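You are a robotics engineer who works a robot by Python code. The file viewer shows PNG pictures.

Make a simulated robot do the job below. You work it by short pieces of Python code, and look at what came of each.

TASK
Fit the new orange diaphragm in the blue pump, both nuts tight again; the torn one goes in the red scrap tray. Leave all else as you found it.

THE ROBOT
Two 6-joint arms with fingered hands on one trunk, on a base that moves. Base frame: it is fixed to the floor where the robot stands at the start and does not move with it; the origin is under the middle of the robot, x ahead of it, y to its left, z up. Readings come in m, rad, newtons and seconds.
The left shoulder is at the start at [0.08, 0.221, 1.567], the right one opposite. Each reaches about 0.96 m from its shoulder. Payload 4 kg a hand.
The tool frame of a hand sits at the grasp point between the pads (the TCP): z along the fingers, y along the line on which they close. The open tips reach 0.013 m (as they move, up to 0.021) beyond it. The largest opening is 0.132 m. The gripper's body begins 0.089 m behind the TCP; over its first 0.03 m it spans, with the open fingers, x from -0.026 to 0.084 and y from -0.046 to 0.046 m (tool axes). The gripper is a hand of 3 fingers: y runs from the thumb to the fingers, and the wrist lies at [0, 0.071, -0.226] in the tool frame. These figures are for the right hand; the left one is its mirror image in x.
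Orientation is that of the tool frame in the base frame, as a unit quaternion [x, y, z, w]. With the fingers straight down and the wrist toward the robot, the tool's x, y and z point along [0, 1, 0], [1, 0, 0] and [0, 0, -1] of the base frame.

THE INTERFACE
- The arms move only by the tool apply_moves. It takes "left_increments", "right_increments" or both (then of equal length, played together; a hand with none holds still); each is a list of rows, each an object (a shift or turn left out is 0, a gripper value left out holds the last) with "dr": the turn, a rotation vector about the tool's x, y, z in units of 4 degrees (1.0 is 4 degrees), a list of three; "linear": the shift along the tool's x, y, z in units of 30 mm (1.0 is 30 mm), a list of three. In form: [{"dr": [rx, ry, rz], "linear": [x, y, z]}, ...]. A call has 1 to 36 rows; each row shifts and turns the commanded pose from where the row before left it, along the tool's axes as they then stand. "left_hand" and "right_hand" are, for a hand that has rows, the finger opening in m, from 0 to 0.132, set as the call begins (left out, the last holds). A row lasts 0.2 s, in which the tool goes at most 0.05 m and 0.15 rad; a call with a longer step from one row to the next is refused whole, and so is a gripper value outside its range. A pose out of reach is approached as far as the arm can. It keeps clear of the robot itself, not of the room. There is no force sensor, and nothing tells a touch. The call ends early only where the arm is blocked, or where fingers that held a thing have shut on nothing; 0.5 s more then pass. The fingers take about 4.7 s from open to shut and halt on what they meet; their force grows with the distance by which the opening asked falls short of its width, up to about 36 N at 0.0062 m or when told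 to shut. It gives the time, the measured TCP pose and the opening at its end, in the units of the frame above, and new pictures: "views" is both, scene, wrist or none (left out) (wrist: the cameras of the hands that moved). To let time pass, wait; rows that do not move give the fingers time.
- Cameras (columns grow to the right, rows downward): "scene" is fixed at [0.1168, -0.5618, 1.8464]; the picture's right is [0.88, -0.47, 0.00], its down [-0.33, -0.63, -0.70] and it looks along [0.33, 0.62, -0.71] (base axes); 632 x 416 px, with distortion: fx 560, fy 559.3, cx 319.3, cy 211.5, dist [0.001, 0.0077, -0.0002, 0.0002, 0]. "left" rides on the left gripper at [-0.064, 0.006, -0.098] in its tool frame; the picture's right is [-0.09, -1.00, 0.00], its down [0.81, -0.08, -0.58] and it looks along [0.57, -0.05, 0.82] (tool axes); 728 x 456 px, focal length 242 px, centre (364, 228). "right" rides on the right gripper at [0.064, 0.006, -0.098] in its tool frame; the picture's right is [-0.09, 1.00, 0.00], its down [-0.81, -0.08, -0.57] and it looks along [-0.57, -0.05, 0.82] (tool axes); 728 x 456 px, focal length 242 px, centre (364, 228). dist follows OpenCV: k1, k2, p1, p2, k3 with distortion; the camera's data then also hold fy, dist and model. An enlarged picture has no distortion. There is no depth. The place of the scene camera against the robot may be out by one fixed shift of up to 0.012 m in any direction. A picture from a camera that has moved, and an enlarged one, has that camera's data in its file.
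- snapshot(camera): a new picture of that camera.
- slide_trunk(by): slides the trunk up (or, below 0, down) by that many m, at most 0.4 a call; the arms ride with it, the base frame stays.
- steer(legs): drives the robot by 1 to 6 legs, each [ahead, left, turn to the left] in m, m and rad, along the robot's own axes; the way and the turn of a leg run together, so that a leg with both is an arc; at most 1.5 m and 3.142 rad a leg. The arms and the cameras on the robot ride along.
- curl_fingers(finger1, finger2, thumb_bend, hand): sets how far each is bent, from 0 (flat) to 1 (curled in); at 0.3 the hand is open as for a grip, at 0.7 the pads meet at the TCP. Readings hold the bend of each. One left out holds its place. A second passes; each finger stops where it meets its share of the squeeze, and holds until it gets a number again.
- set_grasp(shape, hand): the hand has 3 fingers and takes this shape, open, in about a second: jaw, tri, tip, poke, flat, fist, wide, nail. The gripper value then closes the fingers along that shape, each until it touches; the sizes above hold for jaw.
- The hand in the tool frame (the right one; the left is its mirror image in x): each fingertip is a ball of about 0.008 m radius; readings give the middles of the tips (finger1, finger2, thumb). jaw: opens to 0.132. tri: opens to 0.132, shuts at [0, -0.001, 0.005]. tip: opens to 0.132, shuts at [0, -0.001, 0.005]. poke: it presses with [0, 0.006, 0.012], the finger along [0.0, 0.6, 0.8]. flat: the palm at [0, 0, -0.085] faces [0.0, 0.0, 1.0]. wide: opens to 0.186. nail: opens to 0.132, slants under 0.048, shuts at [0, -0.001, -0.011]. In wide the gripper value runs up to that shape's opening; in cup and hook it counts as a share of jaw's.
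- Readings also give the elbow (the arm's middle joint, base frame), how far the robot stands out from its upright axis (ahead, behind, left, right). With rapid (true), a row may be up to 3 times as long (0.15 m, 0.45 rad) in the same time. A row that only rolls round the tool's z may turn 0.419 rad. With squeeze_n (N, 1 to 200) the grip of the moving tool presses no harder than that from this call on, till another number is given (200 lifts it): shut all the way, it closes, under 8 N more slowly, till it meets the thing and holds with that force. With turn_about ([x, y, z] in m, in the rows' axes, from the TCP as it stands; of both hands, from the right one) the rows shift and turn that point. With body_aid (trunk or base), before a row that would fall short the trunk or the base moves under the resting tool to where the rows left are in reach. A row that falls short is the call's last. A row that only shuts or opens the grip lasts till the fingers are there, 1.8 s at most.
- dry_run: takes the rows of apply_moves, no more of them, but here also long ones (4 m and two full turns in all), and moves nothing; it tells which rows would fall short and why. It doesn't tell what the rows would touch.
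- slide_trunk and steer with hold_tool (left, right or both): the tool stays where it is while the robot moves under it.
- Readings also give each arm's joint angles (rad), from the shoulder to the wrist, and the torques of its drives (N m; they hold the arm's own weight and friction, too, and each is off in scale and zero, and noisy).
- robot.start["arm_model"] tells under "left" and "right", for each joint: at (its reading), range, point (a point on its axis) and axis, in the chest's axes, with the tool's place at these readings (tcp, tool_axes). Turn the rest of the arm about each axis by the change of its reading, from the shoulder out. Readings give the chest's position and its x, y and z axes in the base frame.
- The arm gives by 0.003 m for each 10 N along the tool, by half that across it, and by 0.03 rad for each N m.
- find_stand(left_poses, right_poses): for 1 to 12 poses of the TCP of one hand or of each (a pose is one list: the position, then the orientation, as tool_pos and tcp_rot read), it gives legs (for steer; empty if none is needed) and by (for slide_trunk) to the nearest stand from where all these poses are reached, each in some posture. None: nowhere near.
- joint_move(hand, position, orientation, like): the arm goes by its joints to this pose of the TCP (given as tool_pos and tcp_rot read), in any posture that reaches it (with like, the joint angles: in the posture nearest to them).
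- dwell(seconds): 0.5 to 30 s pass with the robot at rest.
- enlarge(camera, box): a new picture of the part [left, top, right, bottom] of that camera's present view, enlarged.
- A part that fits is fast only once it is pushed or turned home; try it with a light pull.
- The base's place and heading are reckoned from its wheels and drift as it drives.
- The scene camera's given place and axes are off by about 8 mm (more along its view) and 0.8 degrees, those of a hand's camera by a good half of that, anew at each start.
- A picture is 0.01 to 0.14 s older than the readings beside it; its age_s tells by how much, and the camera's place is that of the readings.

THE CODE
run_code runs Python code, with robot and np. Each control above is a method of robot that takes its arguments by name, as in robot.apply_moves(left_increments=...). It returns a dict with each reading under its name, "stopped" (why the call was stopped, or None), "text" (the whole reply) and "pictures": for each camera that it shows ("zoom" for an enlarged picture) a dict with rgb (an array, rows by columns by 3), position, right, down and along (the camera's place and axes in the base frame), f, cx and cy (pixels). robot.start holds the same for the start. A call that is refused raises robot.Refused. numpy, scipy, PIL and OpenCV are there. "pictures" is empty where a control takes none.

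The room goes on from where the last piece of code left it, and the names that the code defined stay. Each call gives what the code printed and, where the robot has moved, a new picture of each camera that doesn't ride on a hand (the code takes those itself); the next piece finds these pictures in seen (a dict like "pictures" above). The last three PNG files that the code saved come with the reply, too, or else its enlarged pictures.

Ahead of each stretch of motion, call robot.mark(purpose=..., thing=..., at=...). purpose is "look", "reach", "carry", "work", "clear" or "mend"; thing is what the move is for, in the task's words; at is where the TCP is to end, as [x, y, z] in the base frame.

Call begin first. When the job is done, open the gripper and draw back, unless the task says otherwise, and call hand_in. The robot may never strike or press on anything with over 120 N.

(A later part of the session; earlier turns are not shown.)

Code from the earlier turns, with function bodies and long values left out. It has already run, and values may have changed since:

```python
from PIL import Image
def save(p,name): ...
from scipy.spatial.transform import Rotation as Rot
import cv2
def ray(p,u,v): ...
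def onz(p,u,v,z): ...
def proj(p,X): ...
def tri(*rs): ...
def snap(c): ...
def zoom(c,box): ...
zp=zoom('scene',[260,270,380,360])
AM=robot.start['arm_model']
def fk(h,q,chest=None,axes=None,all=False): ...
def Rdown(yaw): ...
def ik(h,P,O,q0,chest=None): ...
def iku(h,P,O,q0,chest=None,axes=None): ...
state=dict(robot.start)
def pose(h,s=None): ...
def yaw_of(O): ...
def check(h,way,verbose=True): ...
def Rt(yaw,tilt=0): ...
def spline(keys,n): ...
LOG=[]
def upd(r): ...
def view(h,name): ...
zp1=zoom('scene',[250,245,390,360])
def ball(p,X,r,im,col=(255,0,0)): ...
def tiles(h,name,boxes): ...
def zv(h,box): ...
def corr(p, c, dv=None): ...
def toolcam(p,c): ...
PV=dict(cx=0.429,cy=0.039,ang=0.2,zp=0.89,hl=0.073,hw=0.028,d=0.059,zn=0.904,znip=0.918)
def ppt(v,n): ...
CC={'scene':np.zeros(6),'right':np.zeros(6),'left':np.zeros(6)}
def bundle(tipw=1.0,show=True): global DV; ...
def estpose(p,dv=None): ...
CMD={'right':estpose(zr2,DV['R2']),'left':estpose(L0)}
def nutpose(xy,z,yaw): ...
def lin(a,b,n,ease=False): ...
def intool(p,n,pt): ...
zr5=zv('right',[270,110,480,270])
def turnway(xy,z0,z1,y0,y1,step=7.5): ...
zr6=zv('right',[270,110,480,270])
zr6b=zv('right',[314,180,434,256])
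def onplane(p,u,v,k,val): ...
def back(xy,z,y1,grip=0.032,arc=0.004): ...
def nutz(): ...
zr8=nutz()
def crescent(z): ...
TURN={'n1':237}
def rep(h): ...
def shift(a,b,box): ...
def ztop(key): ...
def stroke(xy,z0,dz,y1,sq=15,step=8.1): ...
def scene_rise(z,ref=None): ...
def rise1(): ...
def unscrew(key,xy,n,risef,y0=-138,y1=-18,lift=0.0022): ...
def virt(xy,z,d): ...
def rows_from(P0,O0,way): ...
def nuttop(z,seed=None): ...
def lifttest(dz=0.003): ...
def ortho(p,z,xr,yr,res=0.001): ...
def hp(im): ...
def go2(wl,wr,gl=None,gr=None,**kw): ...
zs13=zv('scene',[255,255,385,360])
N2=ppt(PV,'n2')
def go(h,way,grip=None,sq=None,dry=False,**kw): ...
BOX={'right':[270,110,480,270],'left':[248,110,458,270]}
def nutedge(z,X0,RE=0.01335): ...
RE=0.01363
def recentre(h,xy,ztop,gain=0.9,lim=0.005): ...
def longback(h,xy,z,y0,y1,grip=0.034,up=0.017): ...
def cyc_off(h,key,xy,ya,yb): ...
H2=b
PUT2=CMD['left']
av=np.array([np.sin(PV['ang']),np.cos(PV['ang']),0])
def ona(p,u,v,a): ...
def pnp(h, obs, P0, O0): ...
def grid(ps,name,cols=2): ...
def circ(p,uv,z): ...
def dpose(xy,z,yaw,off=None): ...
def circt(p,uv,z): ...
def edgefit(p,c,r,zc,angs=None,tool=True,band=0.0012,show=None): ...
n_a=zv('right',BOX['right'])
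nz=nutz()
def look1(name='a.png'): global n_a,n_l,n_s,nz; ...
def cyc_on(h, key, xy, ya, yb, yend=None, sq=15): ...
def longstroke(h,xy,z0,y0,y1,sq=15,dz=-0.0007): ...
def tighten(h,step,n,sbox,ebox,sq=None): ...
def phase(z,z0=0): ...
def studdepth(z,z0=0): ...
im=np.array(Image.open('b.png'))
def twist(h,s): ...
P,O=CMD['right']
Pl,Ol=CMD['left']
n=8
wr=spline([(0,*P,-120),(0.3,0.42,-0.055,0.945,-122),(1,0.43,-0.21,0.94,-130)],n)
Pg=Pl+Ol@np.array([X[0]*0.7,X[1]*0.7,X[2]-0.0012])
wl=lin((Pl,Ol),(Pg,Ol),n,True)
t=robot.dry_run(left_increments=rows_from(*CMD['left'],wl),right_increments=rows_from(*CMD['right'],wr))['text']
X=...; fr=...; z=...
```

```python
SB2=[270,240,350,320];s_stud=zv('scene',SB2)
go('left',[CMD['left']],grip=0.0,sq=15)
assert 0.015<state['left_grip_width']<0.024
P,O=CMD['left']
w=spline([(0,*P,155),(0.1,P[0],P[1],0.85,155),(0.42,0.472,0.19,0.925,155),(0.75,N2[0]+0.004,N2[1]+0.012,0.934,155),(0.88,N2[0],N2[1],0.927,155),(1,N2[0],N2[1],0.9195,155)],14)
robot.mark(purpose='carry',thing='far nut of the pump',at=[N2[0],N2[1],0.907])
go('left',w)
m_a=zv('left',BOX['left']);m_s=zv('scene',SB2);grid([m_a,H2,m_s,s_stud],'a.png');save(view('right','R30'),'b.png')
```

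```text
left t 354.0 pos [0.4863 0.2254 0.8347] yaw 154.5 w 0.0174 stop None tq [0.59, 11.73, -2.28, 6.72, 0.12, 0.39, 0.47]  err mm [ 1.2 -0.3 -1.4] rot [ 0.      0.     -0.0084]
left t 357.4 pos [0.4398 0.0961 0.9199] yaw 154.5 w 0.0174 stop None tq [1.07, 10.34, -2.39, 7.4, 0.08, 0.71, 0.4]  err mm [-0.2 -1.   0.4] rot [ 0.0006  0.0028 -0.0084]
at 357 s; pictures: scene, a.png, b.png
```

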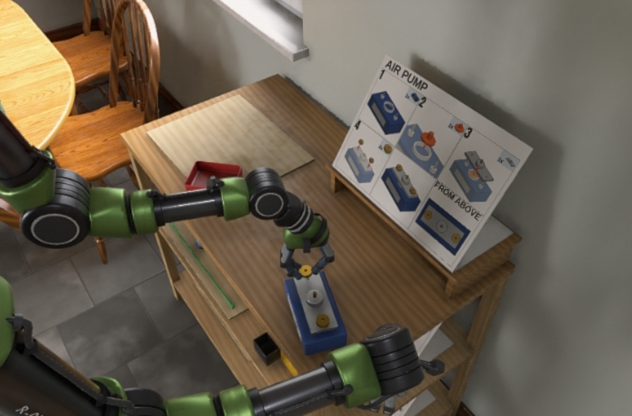

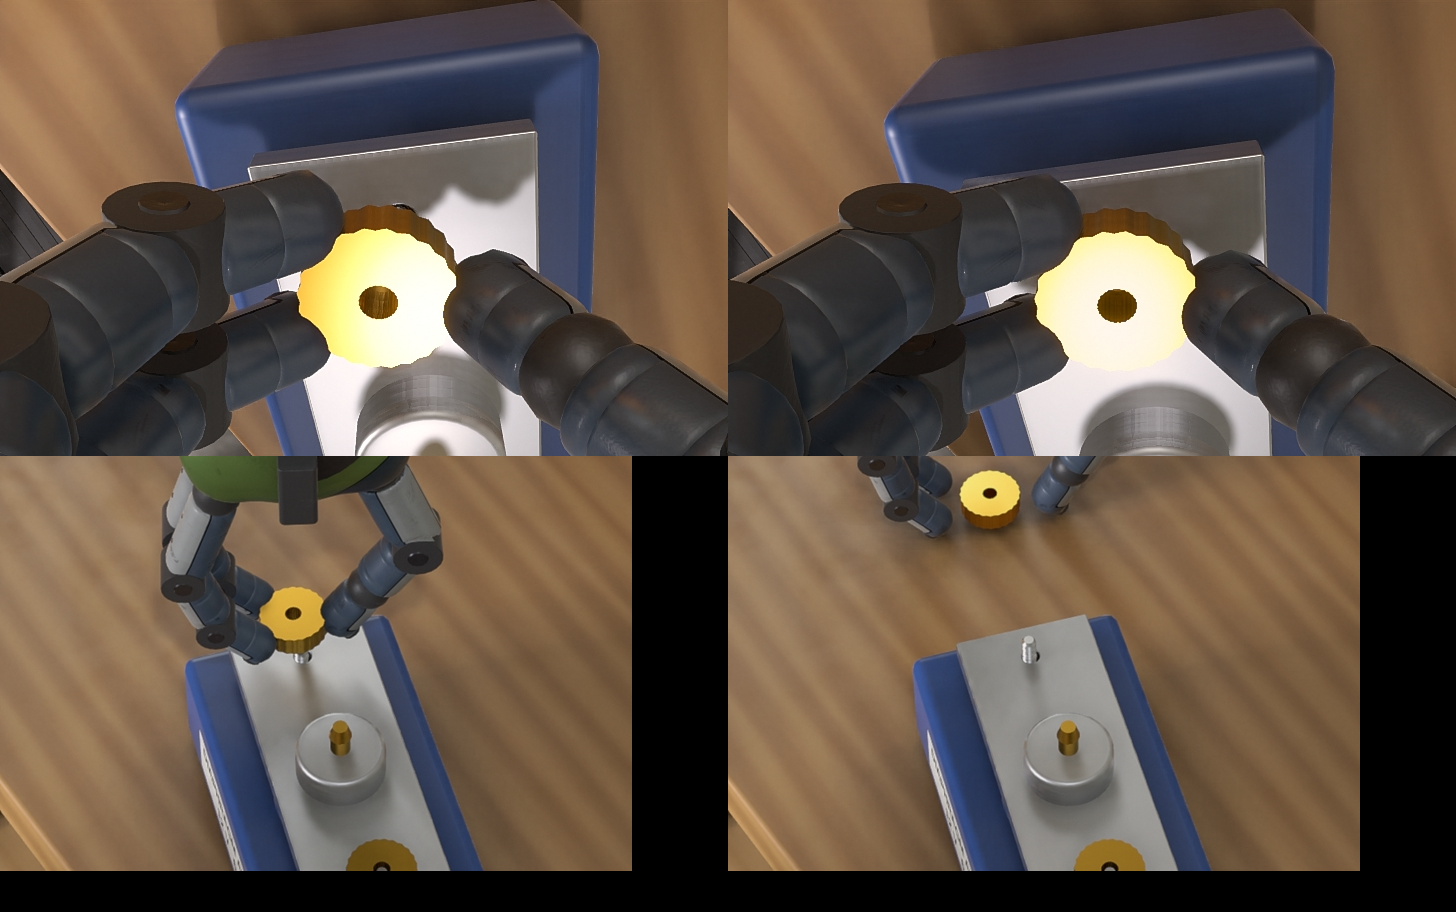

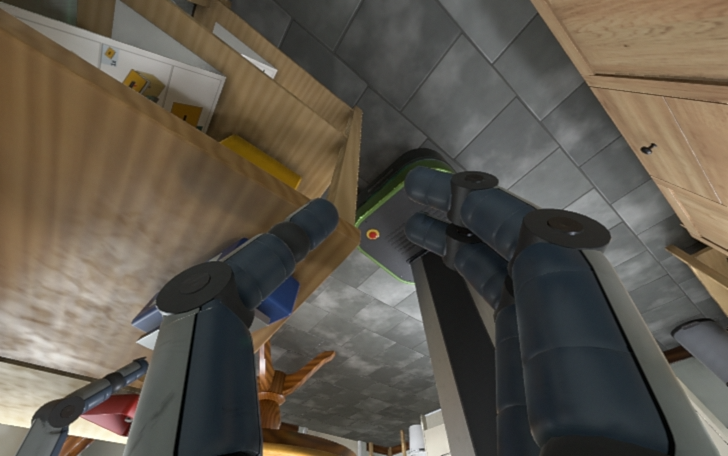

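```python
tc=toolcam(m_a,CC['left']);O=pose('left')[1]
for z_ in (0.029,0.03,0.031,0.032):
    A_,B_=onplane(tc,248,168,2,z_),onplane(tc,537,131,2,z_)
    print(z_,'width',np.linalg.norm(A_-B_).round(4),'stud in tool',(((A_+B_)/2-O.T@av*(PV['hl']-PV['d']))*1000).round(1))
print(nutedge(m_a,[0,0.002,0.001],RE),onplane(tc,378.5,302.5,2,0.001),nutedge(H2,[0,0,0],RE))
cs=corr(m_s,CC['scene'])
print('stud',onz(cs,300.5,183.5,0.9011),'orig nut',onz(cs,301,181,0.9031),[onz(cs,293,157.5,z_) for z_ in (0.918,0.919)])
print('plate shift',onz(cs,229,189,0.889)-ppt(PV,'ff'),onz(cs,358,158,0.889)-ppt(PV,'bf'),estpose(m_a)[0])
```

```text
0.029 width 0.055 stud in tool [-1.9 -1.6 29. ]
0.03 width 0.0555 stud in tool [-1.5 -1.6 30. ]
0.031 width 0.0559 stud in tool [-1.1 -1.6 31. ]
0.032 width 0.0563 stud in tool [-0.8 -1.7 32. ]
(array([0.0003, 0.0021, 0.0013]), np.float64(0.013633629957801366), np.float64(0.6354166666666666)) [0.0001 0.0021 0.001 ] (array([0.0002, 0.0003, 0.0005]), np.float64(0.013617994484183481), np.float64(0.515625))
stud [0.4398 0.0973 0.9011] orig nut [0.4398 0.0969 0.9031] [array([0.4373, 0.0987, 0.918 ]), array([0.437, 0.098, 0.919])]
plate shift [ 0.0008 -0.0005  0.0002] [0.0011 0.0003 0.0002] [0.4399 0.0963 0.9201]
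at 357 s; pictures: none, as the robot has not moved
```

```python
P,O=CMD['left'];P1=P+[0.0028,-0.0006,0]
go('left',[(P1-[0,0,d],O) for d in (0.0005,0.0015,0.003,0.005,0.007,0.009,0.0112)])
LN=[300,170,420,246]
def look2(name='a.png'):
    global m_a,m_s,mz
    m_a=zv('left',BOX['left']);m_s=zv('scene',SB2);mz=zv('left',LN);grid([m_a,mz,m_s],name)
look2()
```

```text
left t 359.3 pos [0.4421 0.0961 0.9095] yaw 154.5 w 0.018 stop None tq [0.58, 10.0, -2.32, 7.37, 0.1, 0.89, 0.39]  err mm [-0.7 -0.4  1.2] rot [ 0.0006  0.0028 -0.0084]
at 359 s; pictures: scene, a.png
```

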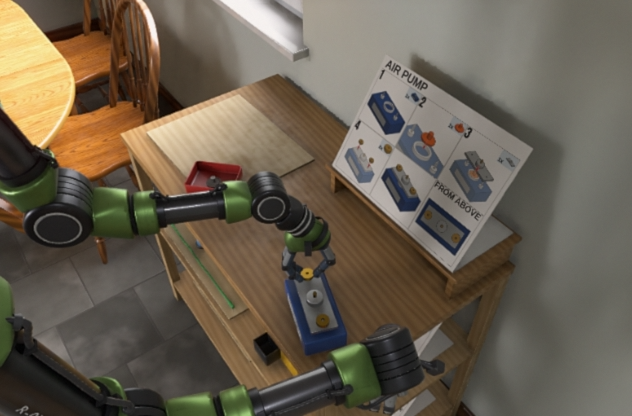

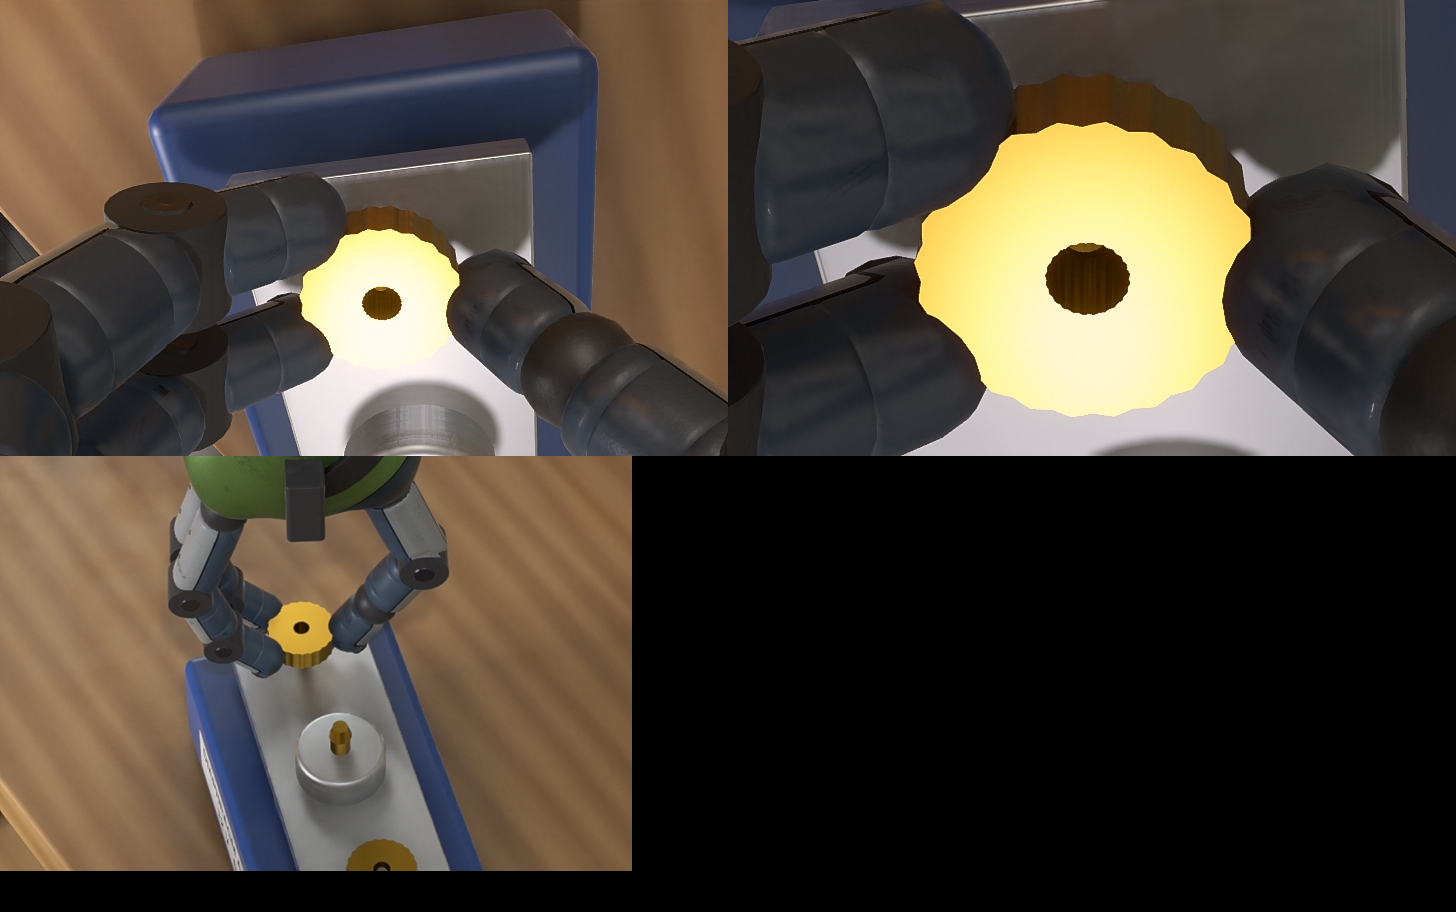

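```python
P,O=CMD['left'];cen=P+O@np.array([0.0002,0.0021,0]);off=np.array([0.0002,0.0015,0])
w=[dpose(cen,P[2]-0.0015,152,off),dpose(cen,P[2]-0.0026,146,off)]+[dpose(cen,P[2]-0.0026-0.0009*t,146-286*t,off) for t in np.linspace(0,1,35)[1:]]
robot.mark(purpose='work',thing='far nut of the pump',at=w[-1][0].tolist())
go('left',w);look2();print(cen)
```

```text
left t 367.3 pos [0.4418 0.0973 0.9061] yaw -140.6 w 0.018 stop None tq [0.78, 13.86, -2.5, 8.43, -0.59, 1.2, 0.87]  err mm [-0.1 -1.   1.3] rot [ 0.0043  0.0046 -0.0099]
[0.4408 0.0972 0.9083]
at 367 s; pictures: scene, a.png
```

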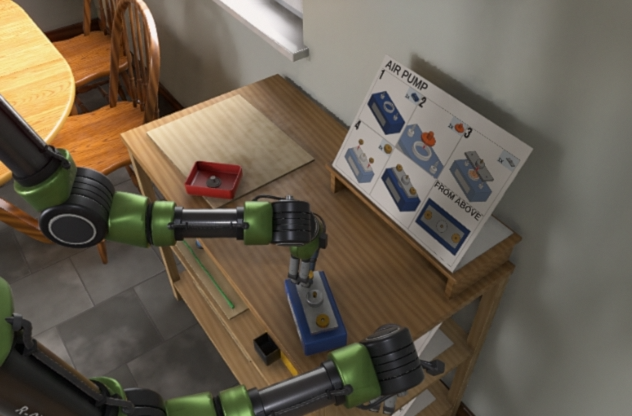

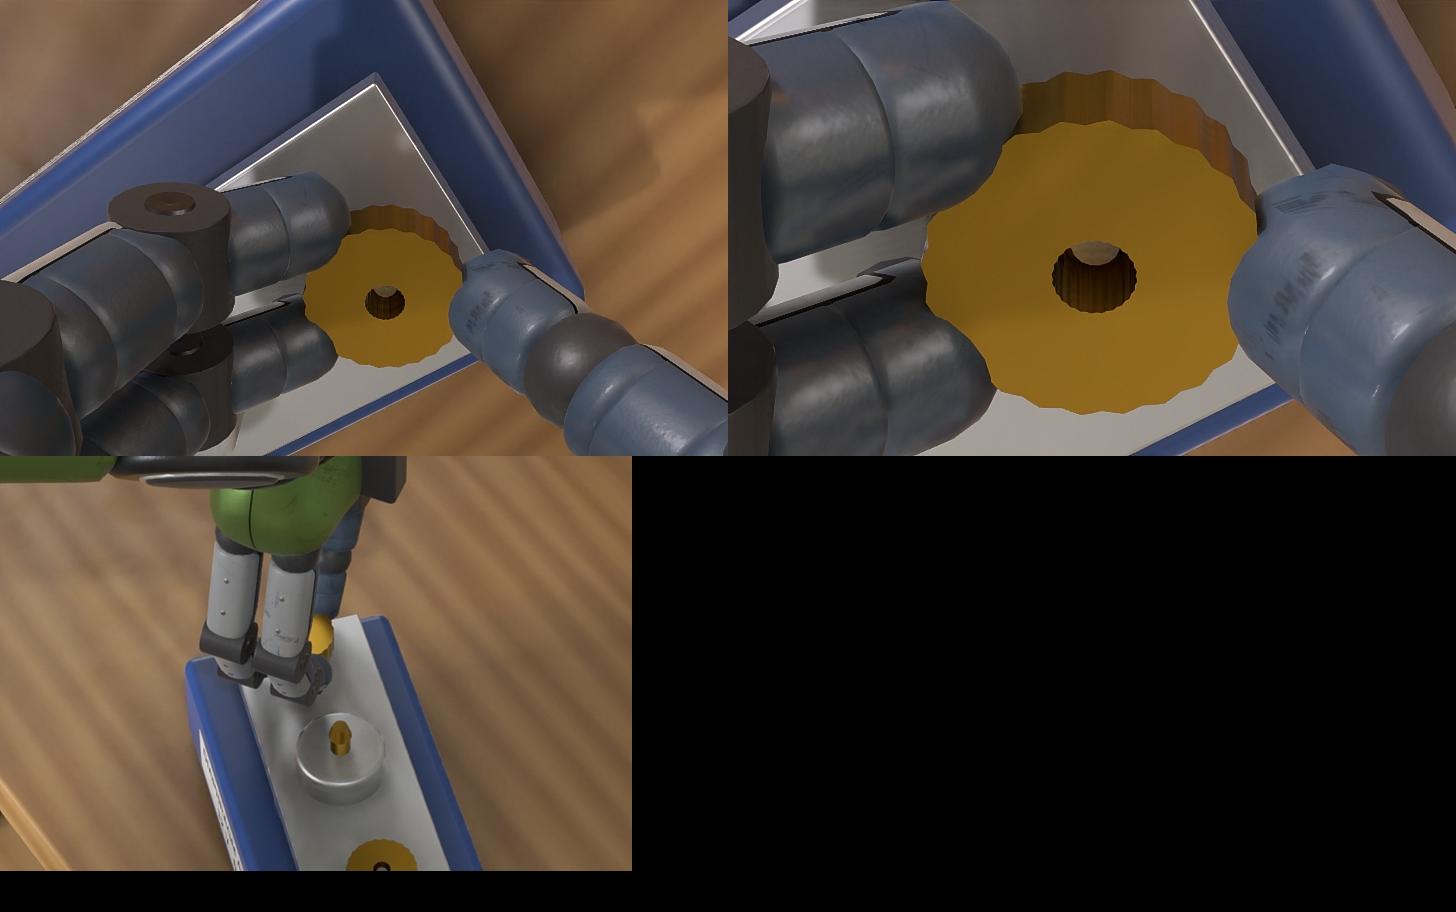

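```python
TURN['n2']=1155
CMD['left']=(CMD['left'][0]+[-0.0006,0,0.0012],CMD['left'][1])
cyc_on('left','n2',N2,155,-140,-183);look2();print(TURN)
```

```text
left t 373.0 pos [0.4419 0.0967 0.9063] yaw 154.7 w 0.0347 stop None tq [0.49, 10.38, -2.29, 7.08, -0.07, 0.69, 0.5]  err mm [ 1.9 -0.4 -0.2] rot [ 0.0017  0.0011 -0.0056]
   nut in tool [-0.6  0.8  0.1] corr [ 0.5 -0.9 -0.2] fit 0.71 True
left t 381.4 pos [0.4422 0.0983 0.905 ] yaw 177.1 w 0.0193 stop None tq [0.54, 9.79, -2.42, 8.4, 0.05, 0.63, 0.49]  err mm [ 1.7  2.  -0.6] rot [0.0044 0.0041 0.0015]
{'n1': 120, 'n2': 817}
at 381 s; pictures: scene, a.png
```

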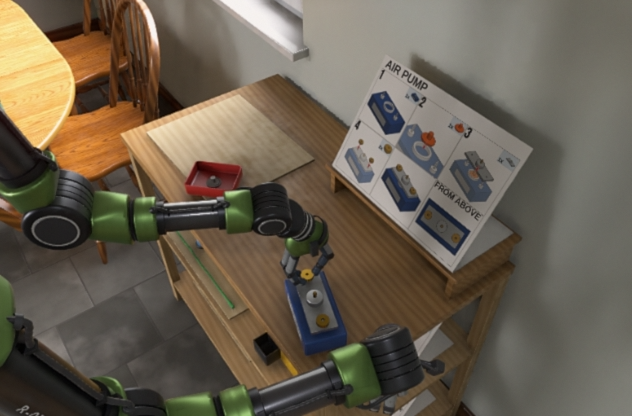

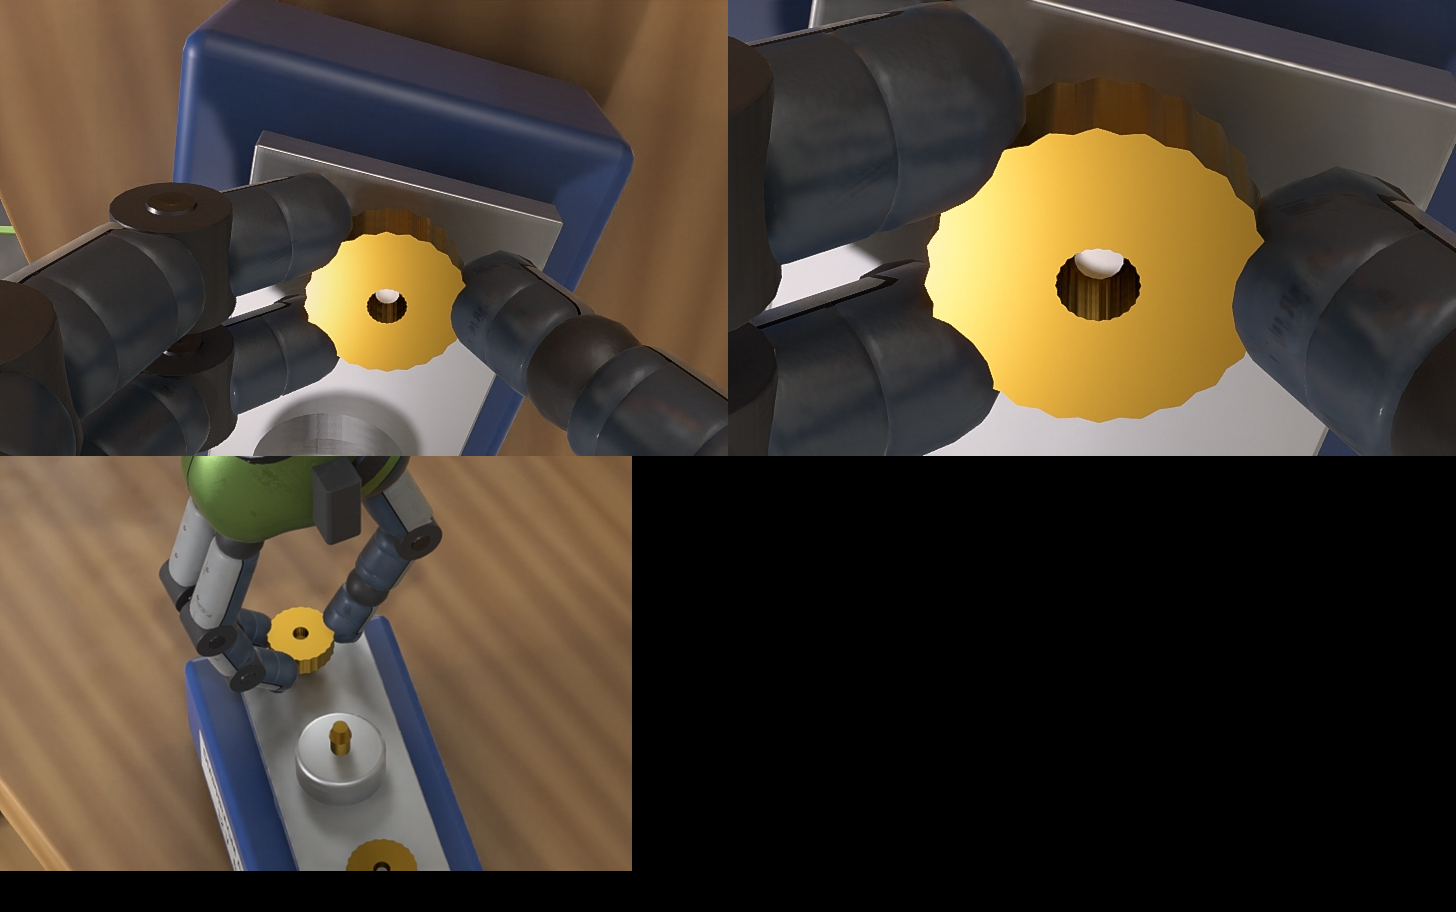

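```python
def recentre(h,xy,ztop,gain=0.9,lim=0.005):
    P,O=CMD[h];z=zv(h,BOX[h])
    X,rad,fr=nutedge(z,O.T@(np.array([xy[0],xy[1],ztop])-P),RE)
    Pt=np.array([xy[0],xy[1],ztop])-O@X;d=Pt-P
    ok=fr>0.55 and np.linalg.norm(d)<0.003
    print('   nut in tool',(X*1000).round(1),'corr',(d*1000).round(1),'fit %.2f'%fr,ok)
    if ok: CMD[h]=(P+gain*d,O)
    return ok,z
cyc_on('left','n2',N2,155,-183)
cyc_on('left','n2',N2,155,-183);look2();print(TURN,studdepth(mz),studdepth(m_a))
```

```text
left t 387.6 pos [0.4408 0.0979 0.9053] yaw 154.8 w 0.0342 stop None tq [0.87, 10.37, -2.28, 7.17, 0.08, 0.71, 0.37]  err mm [ 0.8  0.8 -0.2] rot [ 0.0051  0.0032 -0.0028]
   nut in tool [-0.6 -0.4 -0.2] corr [-0.6 -0.4 -0.5] fit 0.67 True
left t 396.6 pos [0.4403 0.0969 0.9054] yaw 177.1 w 0.0181 stop None tq [1.52, 11.1, -2.28, 9.47, -0.57, 0.49, 0.2]  err mm [0.8 0.1 1. ] rot [-0.0015 -0.0014  0.0015]
left t 403.5 pos [0.4413 0.0979 0.9046] yaw 154.9 w 0.0335 stop None tq [0.65, 10.36, -2.35, 7.04, 0.06, 0.66, 0.39]  err mm [1.3 0.8 0. ] rot [ 0.0057  0.006  -0.0012]
   nut in tool [0.9 0.3 0.3] corr [0.6 0.7 0. ] fit 0.70 True
left t 411.8 pos [0.4419 0.0972 0.9042] yaw 177.2 w 0.0164 stop None tq [1.01, 10.11, -2.34, 8.0, -0.15, 0.77, 0.41]  err mm [ 1.3 -0.5  0.3] rot [-0.0015 -0.0014  0.0043]
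{'n1': 120, 'n2': 141} (np.float64(2.361), array([1.37, 0.67, 3.37]), array([-0.16,  0.78,  2.03])) (np.float64(2.409), array([1.29, 0.73, 3.32]), array([-0.27,  0.82,  2.07]))
at 412 s; pictures: scene, a.png
```

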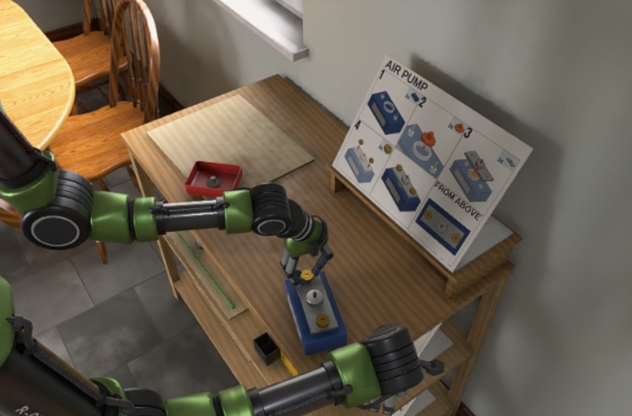

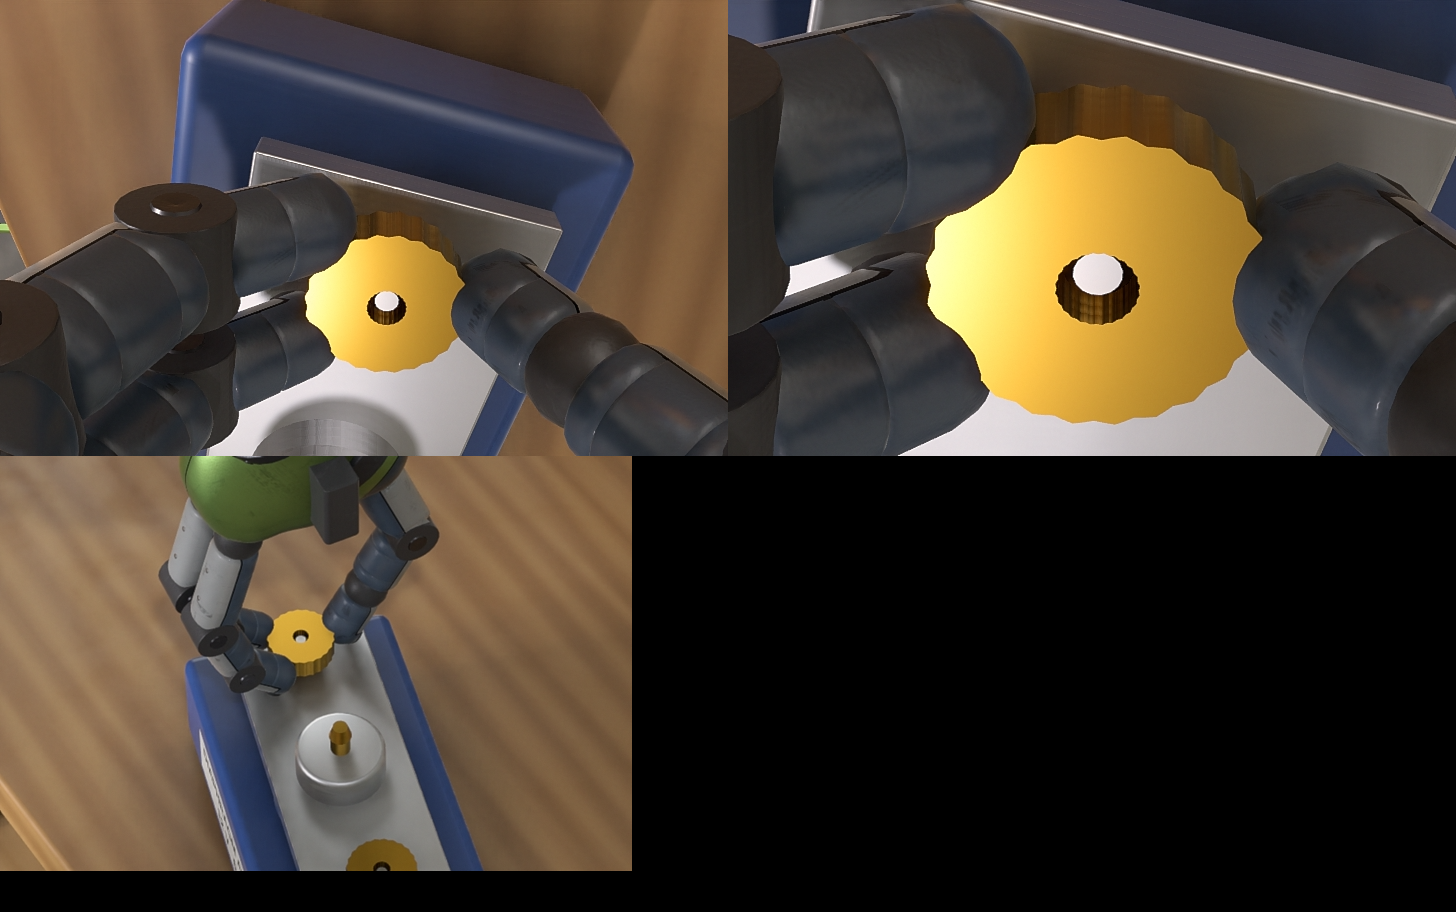

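```python
z0=ztop('n2')+0.0003
longback('left',N2,z0,-183,80,up=0.9182-z0,grip=0.031)
ok,z=recentre('left',N2,ztop('n2'));print(phase(z),studdepth(z));save(z,'b.png')
assert ok
longstroke('left',N2,z0,80,-65,sq=28,dz=-0.0003);print(studdepth(zv('left',LN)))
def tighten(h,step,n,sbox,ebox,sq=None):
    p0=phase(zv(h,LN))[0];s0=zv('scene',sbox)
    for i in range(n):
        P,O=CMD[h];y=yaw_of(O);k=int(np.ceil(step/5))
        go(h,[(P,Rdown(y-step*(j+1)/k)) for j in range(k)],sq=sq)
        z=zv(h,LN);s=zv('scene',sbox);p=phase(z);cc,w=shift(s0,s,ebox)
        dp=(p[0]-p0+7.5)%15-7.5;rot=np.degrees(w[1,0])
        print('   phase',p,'slip %.2f'%dp,'pump rot %.2f'%rot,w[:,2],'depth',studdepth(z)[0],'twist %.2f'%twist(h,state))
        p0=p[0]
        if abs(dp)>1.2 or abs(rot)>0.8: break
    grid([z,s,s0],'a.png')
tighten('left',20,4,[275,270,385,360],(180,250,400,350))
```

```text
left t 417.1 pos [0.4413 0.0987 0.9041] yaw 80.1 w 0.0325 stop None tq [0.59, 13.48, -2.46, 6.62, 0.45, 0.2, 0.38]  err mm [1.3 1.6 0.5] rot [0.0043 0.0036 0.0023]
   nut in tool [-0.6 -1.5  0.2] corr [-0.3  1.6 -0.1] fit 0.74 True
(np.float64(11.52), np.float64(0.05), array([-0.6, -1.5,  0.1])) (np.float64(2.326), array([-0.41, -1.53,  3.32]), array([-1.89, -1.38,  2.01]))
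left t 421.8 pos [0.4386 0.0983 0.9033] yaw -64.9 w 0.02 stop None tq [-0.22, 19.89, -2.34, 8.43, -0.61, 0.5, 0.58]  err mm [-1.4  1.2 -0. ] rot [0.0002 0.0082 0.0012]
(np.float64(1.923), array([ 1.  , -0.13,  3.37]), array([-0.25, -0.03,  2.01]))
left t 423.1 pos [0.4387 0.0988 0.9033] yaw -84.8 w 0.02 stop None tq [-0.04, 18.33, -2.44, 8.51, -0.77, 0.6, 0.69]  err mm [-1.3  1.7 -0. ] rot [0.0015 0.0121 0.0028]
   phase (np.float64(9.19), np.float64(0.064), array([ 0.9, -0.2,  0.4])) slip -0.19 pump rot -0.02 [-0.1622  0.0828] depth 1.862 twist -0.32
left t 424.4 pos [0.4387 0.0978 0.9039] yaw -104.8 w 0.02 stop None tq [-0.2, 17.42, -2.38, 8.97, -0.49, 0.85, 0.69]  err mm [-1.3  0.7  0.6] rot [0.0033 0.0096 0.0032]
   phase (np.float64(8.03), np.float64(0.071), array([ 0.9, -0.2,  0.5])) slip -1.16 pump rot 0.07 [-0.1925 -0.0779] depth 1.818 twist -0.28
left t 425.8 pos [0.4391 0.0981 0.9039] yaw -124.8 w 0.0202 stop None tq [-0.24, 15.22, -2.46, 8.81, -0.34, 0.98, 0.62]  err mm [-0.9  1.   0.6] rot [0.0049 0.0089 0.0034]
   phase (np.float64(6.84), np.float64(0.079), array([ 0.9, -0.1,  0.5])) slip -1.19 pump rot 0.05 [-0.1661 -0.0223] depth 1.788 twist -0.21
left t 427.1 pos [0.4397 0.0969 0.9025] yaw -144.5 w 0.0202 stop None tq [-0.27, 13.41, -2.38, 8.88, -0.24, 1.01, 0.43]  err mm [-0.3 -0.2 -0.8] rot [0.0028 0.0053 0.0085]
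   phase (np.float64(4.01), np.float64(0.075), array([1. , 0.1, 0.8])) slip -2.83 pump rot 0.05 [-0.1322 -0.0141] depth 1.744 twist -0.10
at 427 s; pictures: scene, b.png, a.png
```

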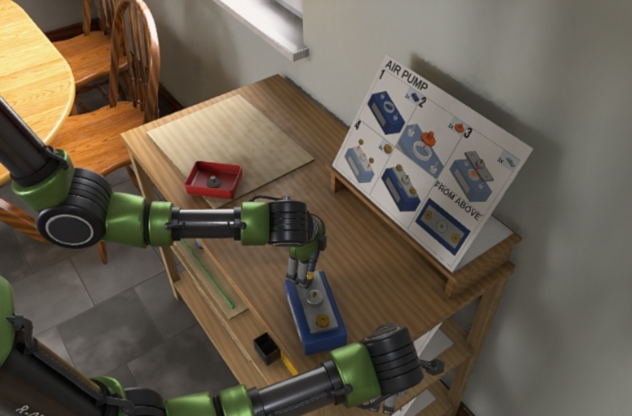

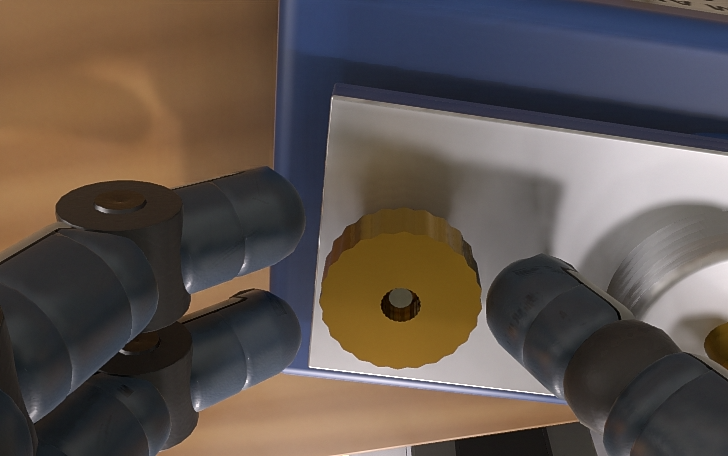

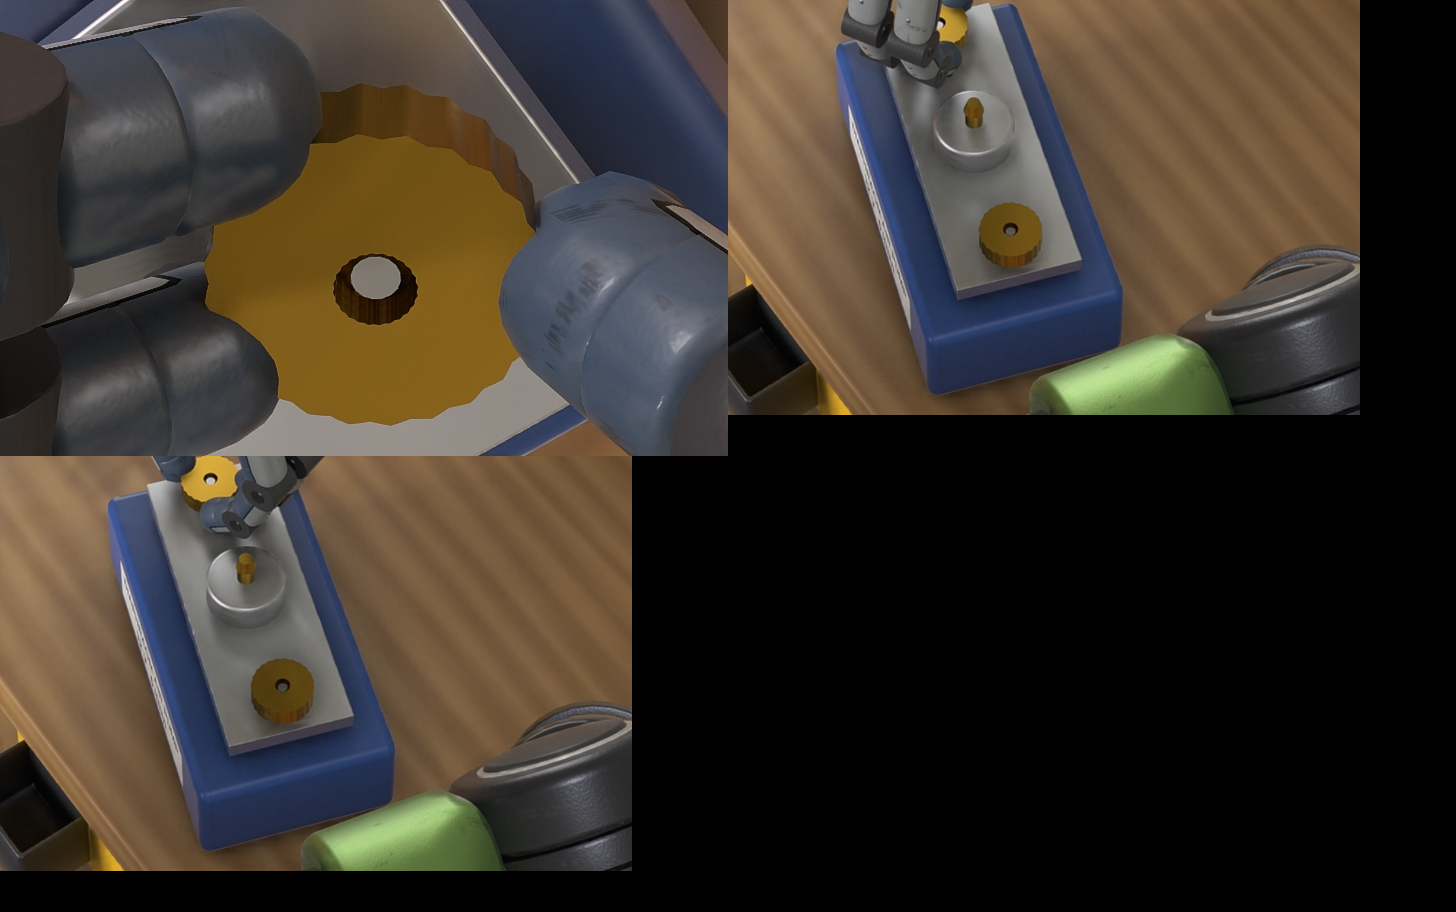

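```python
tighten('left',12,1,[275,270,385,360],(180,250,400,350))
zc=zv('left',LN)
P,O=CMD['left']
robot.mark(purpose='clear',thing='far nut of the pump',at=[P[0],P[1],P[2]+0.03])
go('left',[(P,O)],grip=0.031)
zo=zv('left',LN);print(phase(zc),studdepth(zc),'\n',phase(zo),studdepth(zo),'twist',twist('left',state));grid([zc,zo],'a.png')
```

```text
left t 428.2 pos [0.44   0.0968 0.9024] yaw -156.3 w 0.0198 stop None tq [-0.75, 11.89, -2.41, 8.38, 0.19, 1.13, 0.43]  err mm [-0.  -0.3 -0.9] rot [0.0066 0.0028 0.0117]
   phase (np.float64(1.98), np.float64(0.082), array([0.9, 0.1, 0.6])) slip -1.96 pump rot -0.02 [-0.0239 -0.051 ] depth 1.727 twist -0.05
left t 429.2 pos [0.4416 0.0955 0.9031] yaw -156.9 w 0.0291 stop None tq [1.05, 10.07, -2.46, 7.42, -0.44, 0.49, 0.41]  err mm [ 1.6 -1.6 -0.2] rot [ 0.0017 -0.0011  0.0017]
(np.float64(1.91), np.float64(0.075), array([0.9, 0.1, 0.6])) (np.float64(1.712), array([0.91, 0.24, 3.38]), array([-0.2 ,  0.32,  2.02])) 
 (np.float64(0.81), np.float64(0.097), array([-1.8,  0. ,  1.1])) (np.float64(1.716), array([-1.8 ,  0.03,  3.37]), array([-2.86,  0.12,  2.01])) twist -0.4146399091425925
at 429 s; pictures: scene, a.png
```

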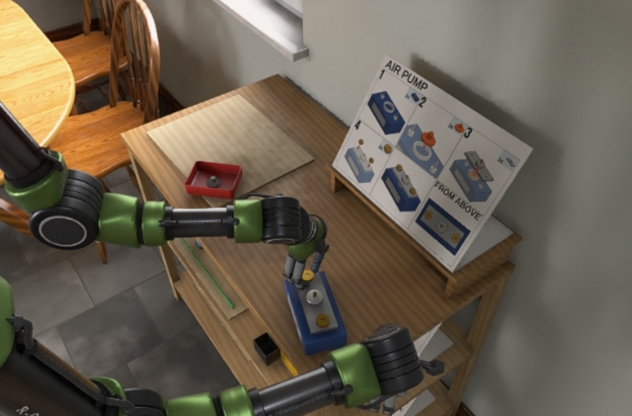

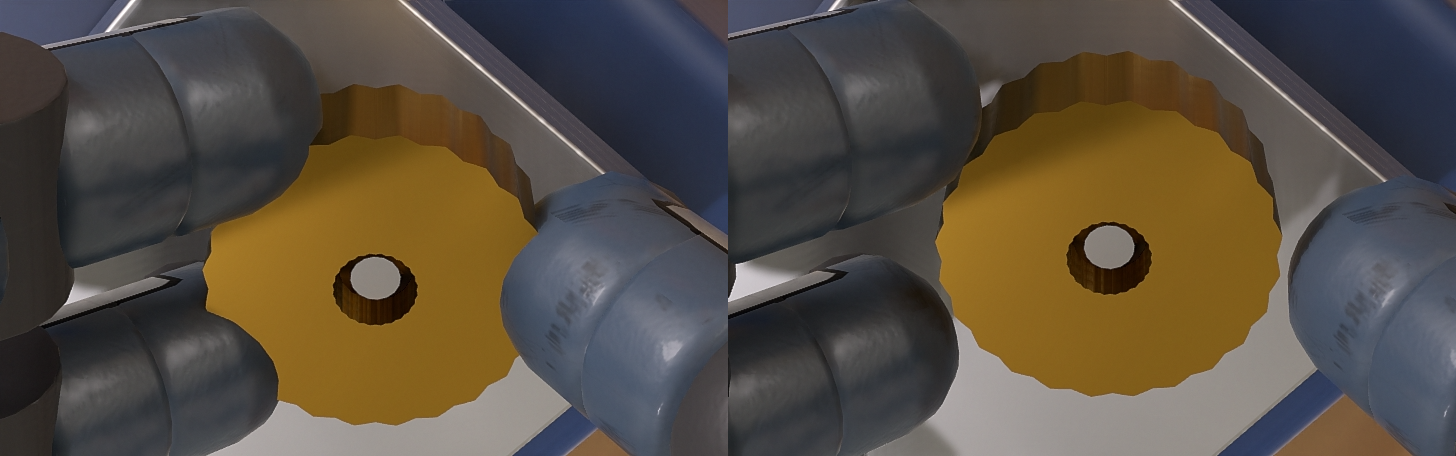

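```python
import os,glob
fs=sorted(glob.glob('*_zoom.png'),key=lambda f:int(f.split('_')[0]));print(len(fs),fs[-5:])
im=Image.open(fs[-1]);print(im.info)
print(os.listdir('.')[:10])
```

```text
0 []
Traceback (most recent call last):
  File "code100", line 4, in <module>
    im=Image.open(fs[-1]);print(im.info)
                  ~~^^^^
IndexError: list index out of range
at 429 s; pictures: none, as the robot has not moved
```

```python
print('glare refs',studdepth(zr6b),studdepth(zr6),studdepth(zr8),studdepth(zr5))
def avg(box,n=8): return np.mean([zoom('scene',box)['rgb'].astype(np.float32) for _ in range(n)],0)
def tr(A,B,box):
    l,t,r_,b=box;w=np.eye(2,3,dtype=np.float32)
    f=lambda I:np.ascontiguousarray(I[t:b,l:r_].astype(np.float32).mean(2))
    cc,w=cv2.findTransformECC(f(A),f(B),w,cv2.MOTION_TRANSLATION,(3,200,1e-6),None,1);return round(cc,3),w[:,2]
now=avg([260,270,380,360]);now1=avg([250,245,390,360])
print('hole upper',tr(zp['rgb'],now,(316,214,342,227)),'stud/hole lower',tr(zp['rgb'],now,(316,228,342,243)),'body',tr(zp['rgb'],now,(225,320,300,405)),'plate',tr(zp['rgb'],now,(270,275,400,308)))
up=lambda I,u,v:cv2.resize(np.clip(I[v-14:v+14,u-14:u+14],0,255).astype(np.uint8),None,fx=16,fy=16,interpolation=cv2.INTER_CUBIC)
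grid([up(zp['rgb'],329,229),up(now,329,229),up(zp1['rgb'],326,269),up(now1,326,269)],'a.png')
for nm,I,u,v in [('start',zp['rgb'],329,229),('now',now,329,229),('start',zp1['rgb'],326,269),('now',now1,326,269)]:
    print(nm,I[v-10:v+10,u-2:u+2].astype(float).mean((1,2)).round(0))
```

```text
glare refs (np.float64(2.266), array([-1.88,  1.02,  3.36]), array([-0.41,  1.03,  2.04])) (np.float64(2.253), array([-1.67,  0.99,  3.27]), array([-0.21,  1.02,  2.06])) (np.float64(2.578), array([-0.73,  0.82,  3.35]), array([0.89, 0.83, 2.03])) (np.float64(2.106), array([-1.96,  1.03,  3.33]), array([-0.59,  1.02,  2.11]))
hole upper (0.938, array([-0.3815,  0.6638], dtype=float32)) stud/hole lower (0.805, array([-0.3864, -0.1491], dtype=float32)) body (0.895, array([-0.3726,  0.3129], dtype=float32)) plate (0.934, array([-1.4362, -0.3183], dtype=float32))
start [101. 104. 100.  53.  29.  31.  30.  42.  97. 129. 123. 123. 126. 128.
 131. 122. 106. 102.  99.  99.]
now [69. 70. 76. 55. 18. 11. 11. 14. 52. 84. 80. 80. 81. 82. 84. 82. 70. 71.
 72. 71.]
start [ 96.  96.  95.  97. 101.  46.  18.  19.  43. 100. 115. 112. 112. 114.
 109.  97.  94.  92.  91.  91.]
now [69. 70. 69. 70. 74. 47. 19. 14. 22. 54. 75. 75. 77. 80. 78. 72. 73. 71.
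 70. 70.]
at 429 s; pictures: a.png
```

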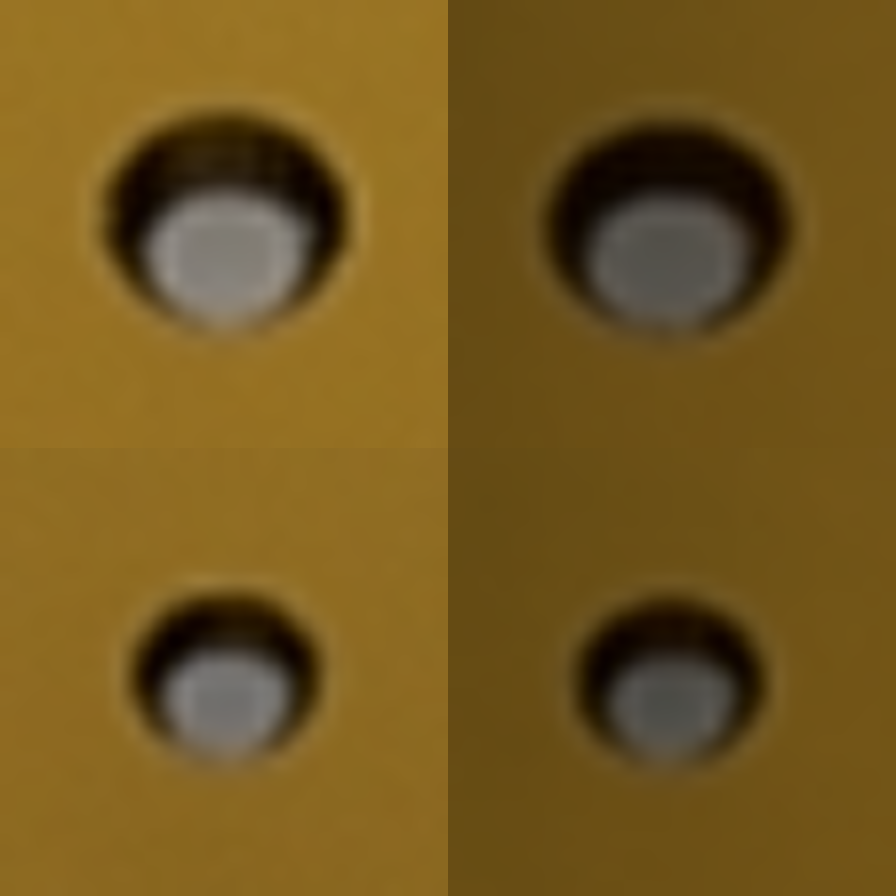

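```python
P,O=CMD['left']
go('left',[(P+[0,0,d],O) for d in (0.007,0.018,0.03)])
for b_ in ([325,165,400,212],[320,160,405,215],[300,130,430,230]):
    zz_=zv('left',b_);print(studdepth(zz_,0.031),phase(zz_,0.031))
v=view('left','L40');grid([zz_,v,zv('scene',[255,255,385,360]),zs13],'a.png')
```

```text
left t 430.5 pos [0.4408 0.0958 0.9344] yaw -156.9 w 0.0314 stop None tq [0.71, 10.96, -2.37, 7.43, -0.37, 0.35, 0.4]  err mm [ 0.8 -1.3  1.1] rot [ 0.0017 -0.0011  0.0017]
(np.float64(1.868), array([-1.26, -0.65,  3.39]), array([-2.15, -0.56,  2.01])) (np.float64(0.92), np.float64(0.102), array([-1.2, -0.7, 31.6]))
(np.float64(1.87), array([-1.42, -0.61,  3.37]), array([-2.31, -0.53,  2.01])) (np.float64(0.8), np.float64(0.096), array([-1.4, -0.6, 31.3]))
(np.float64(1.893), array([-1.42, -0.59,  3.34]), array([-2.32, -0.51,  2.03])) (np.float64(0.74), np.float64(0.094), array([-1.5, -0.6, 31.3]))
at 430 s; pictures: scene, a.png
```

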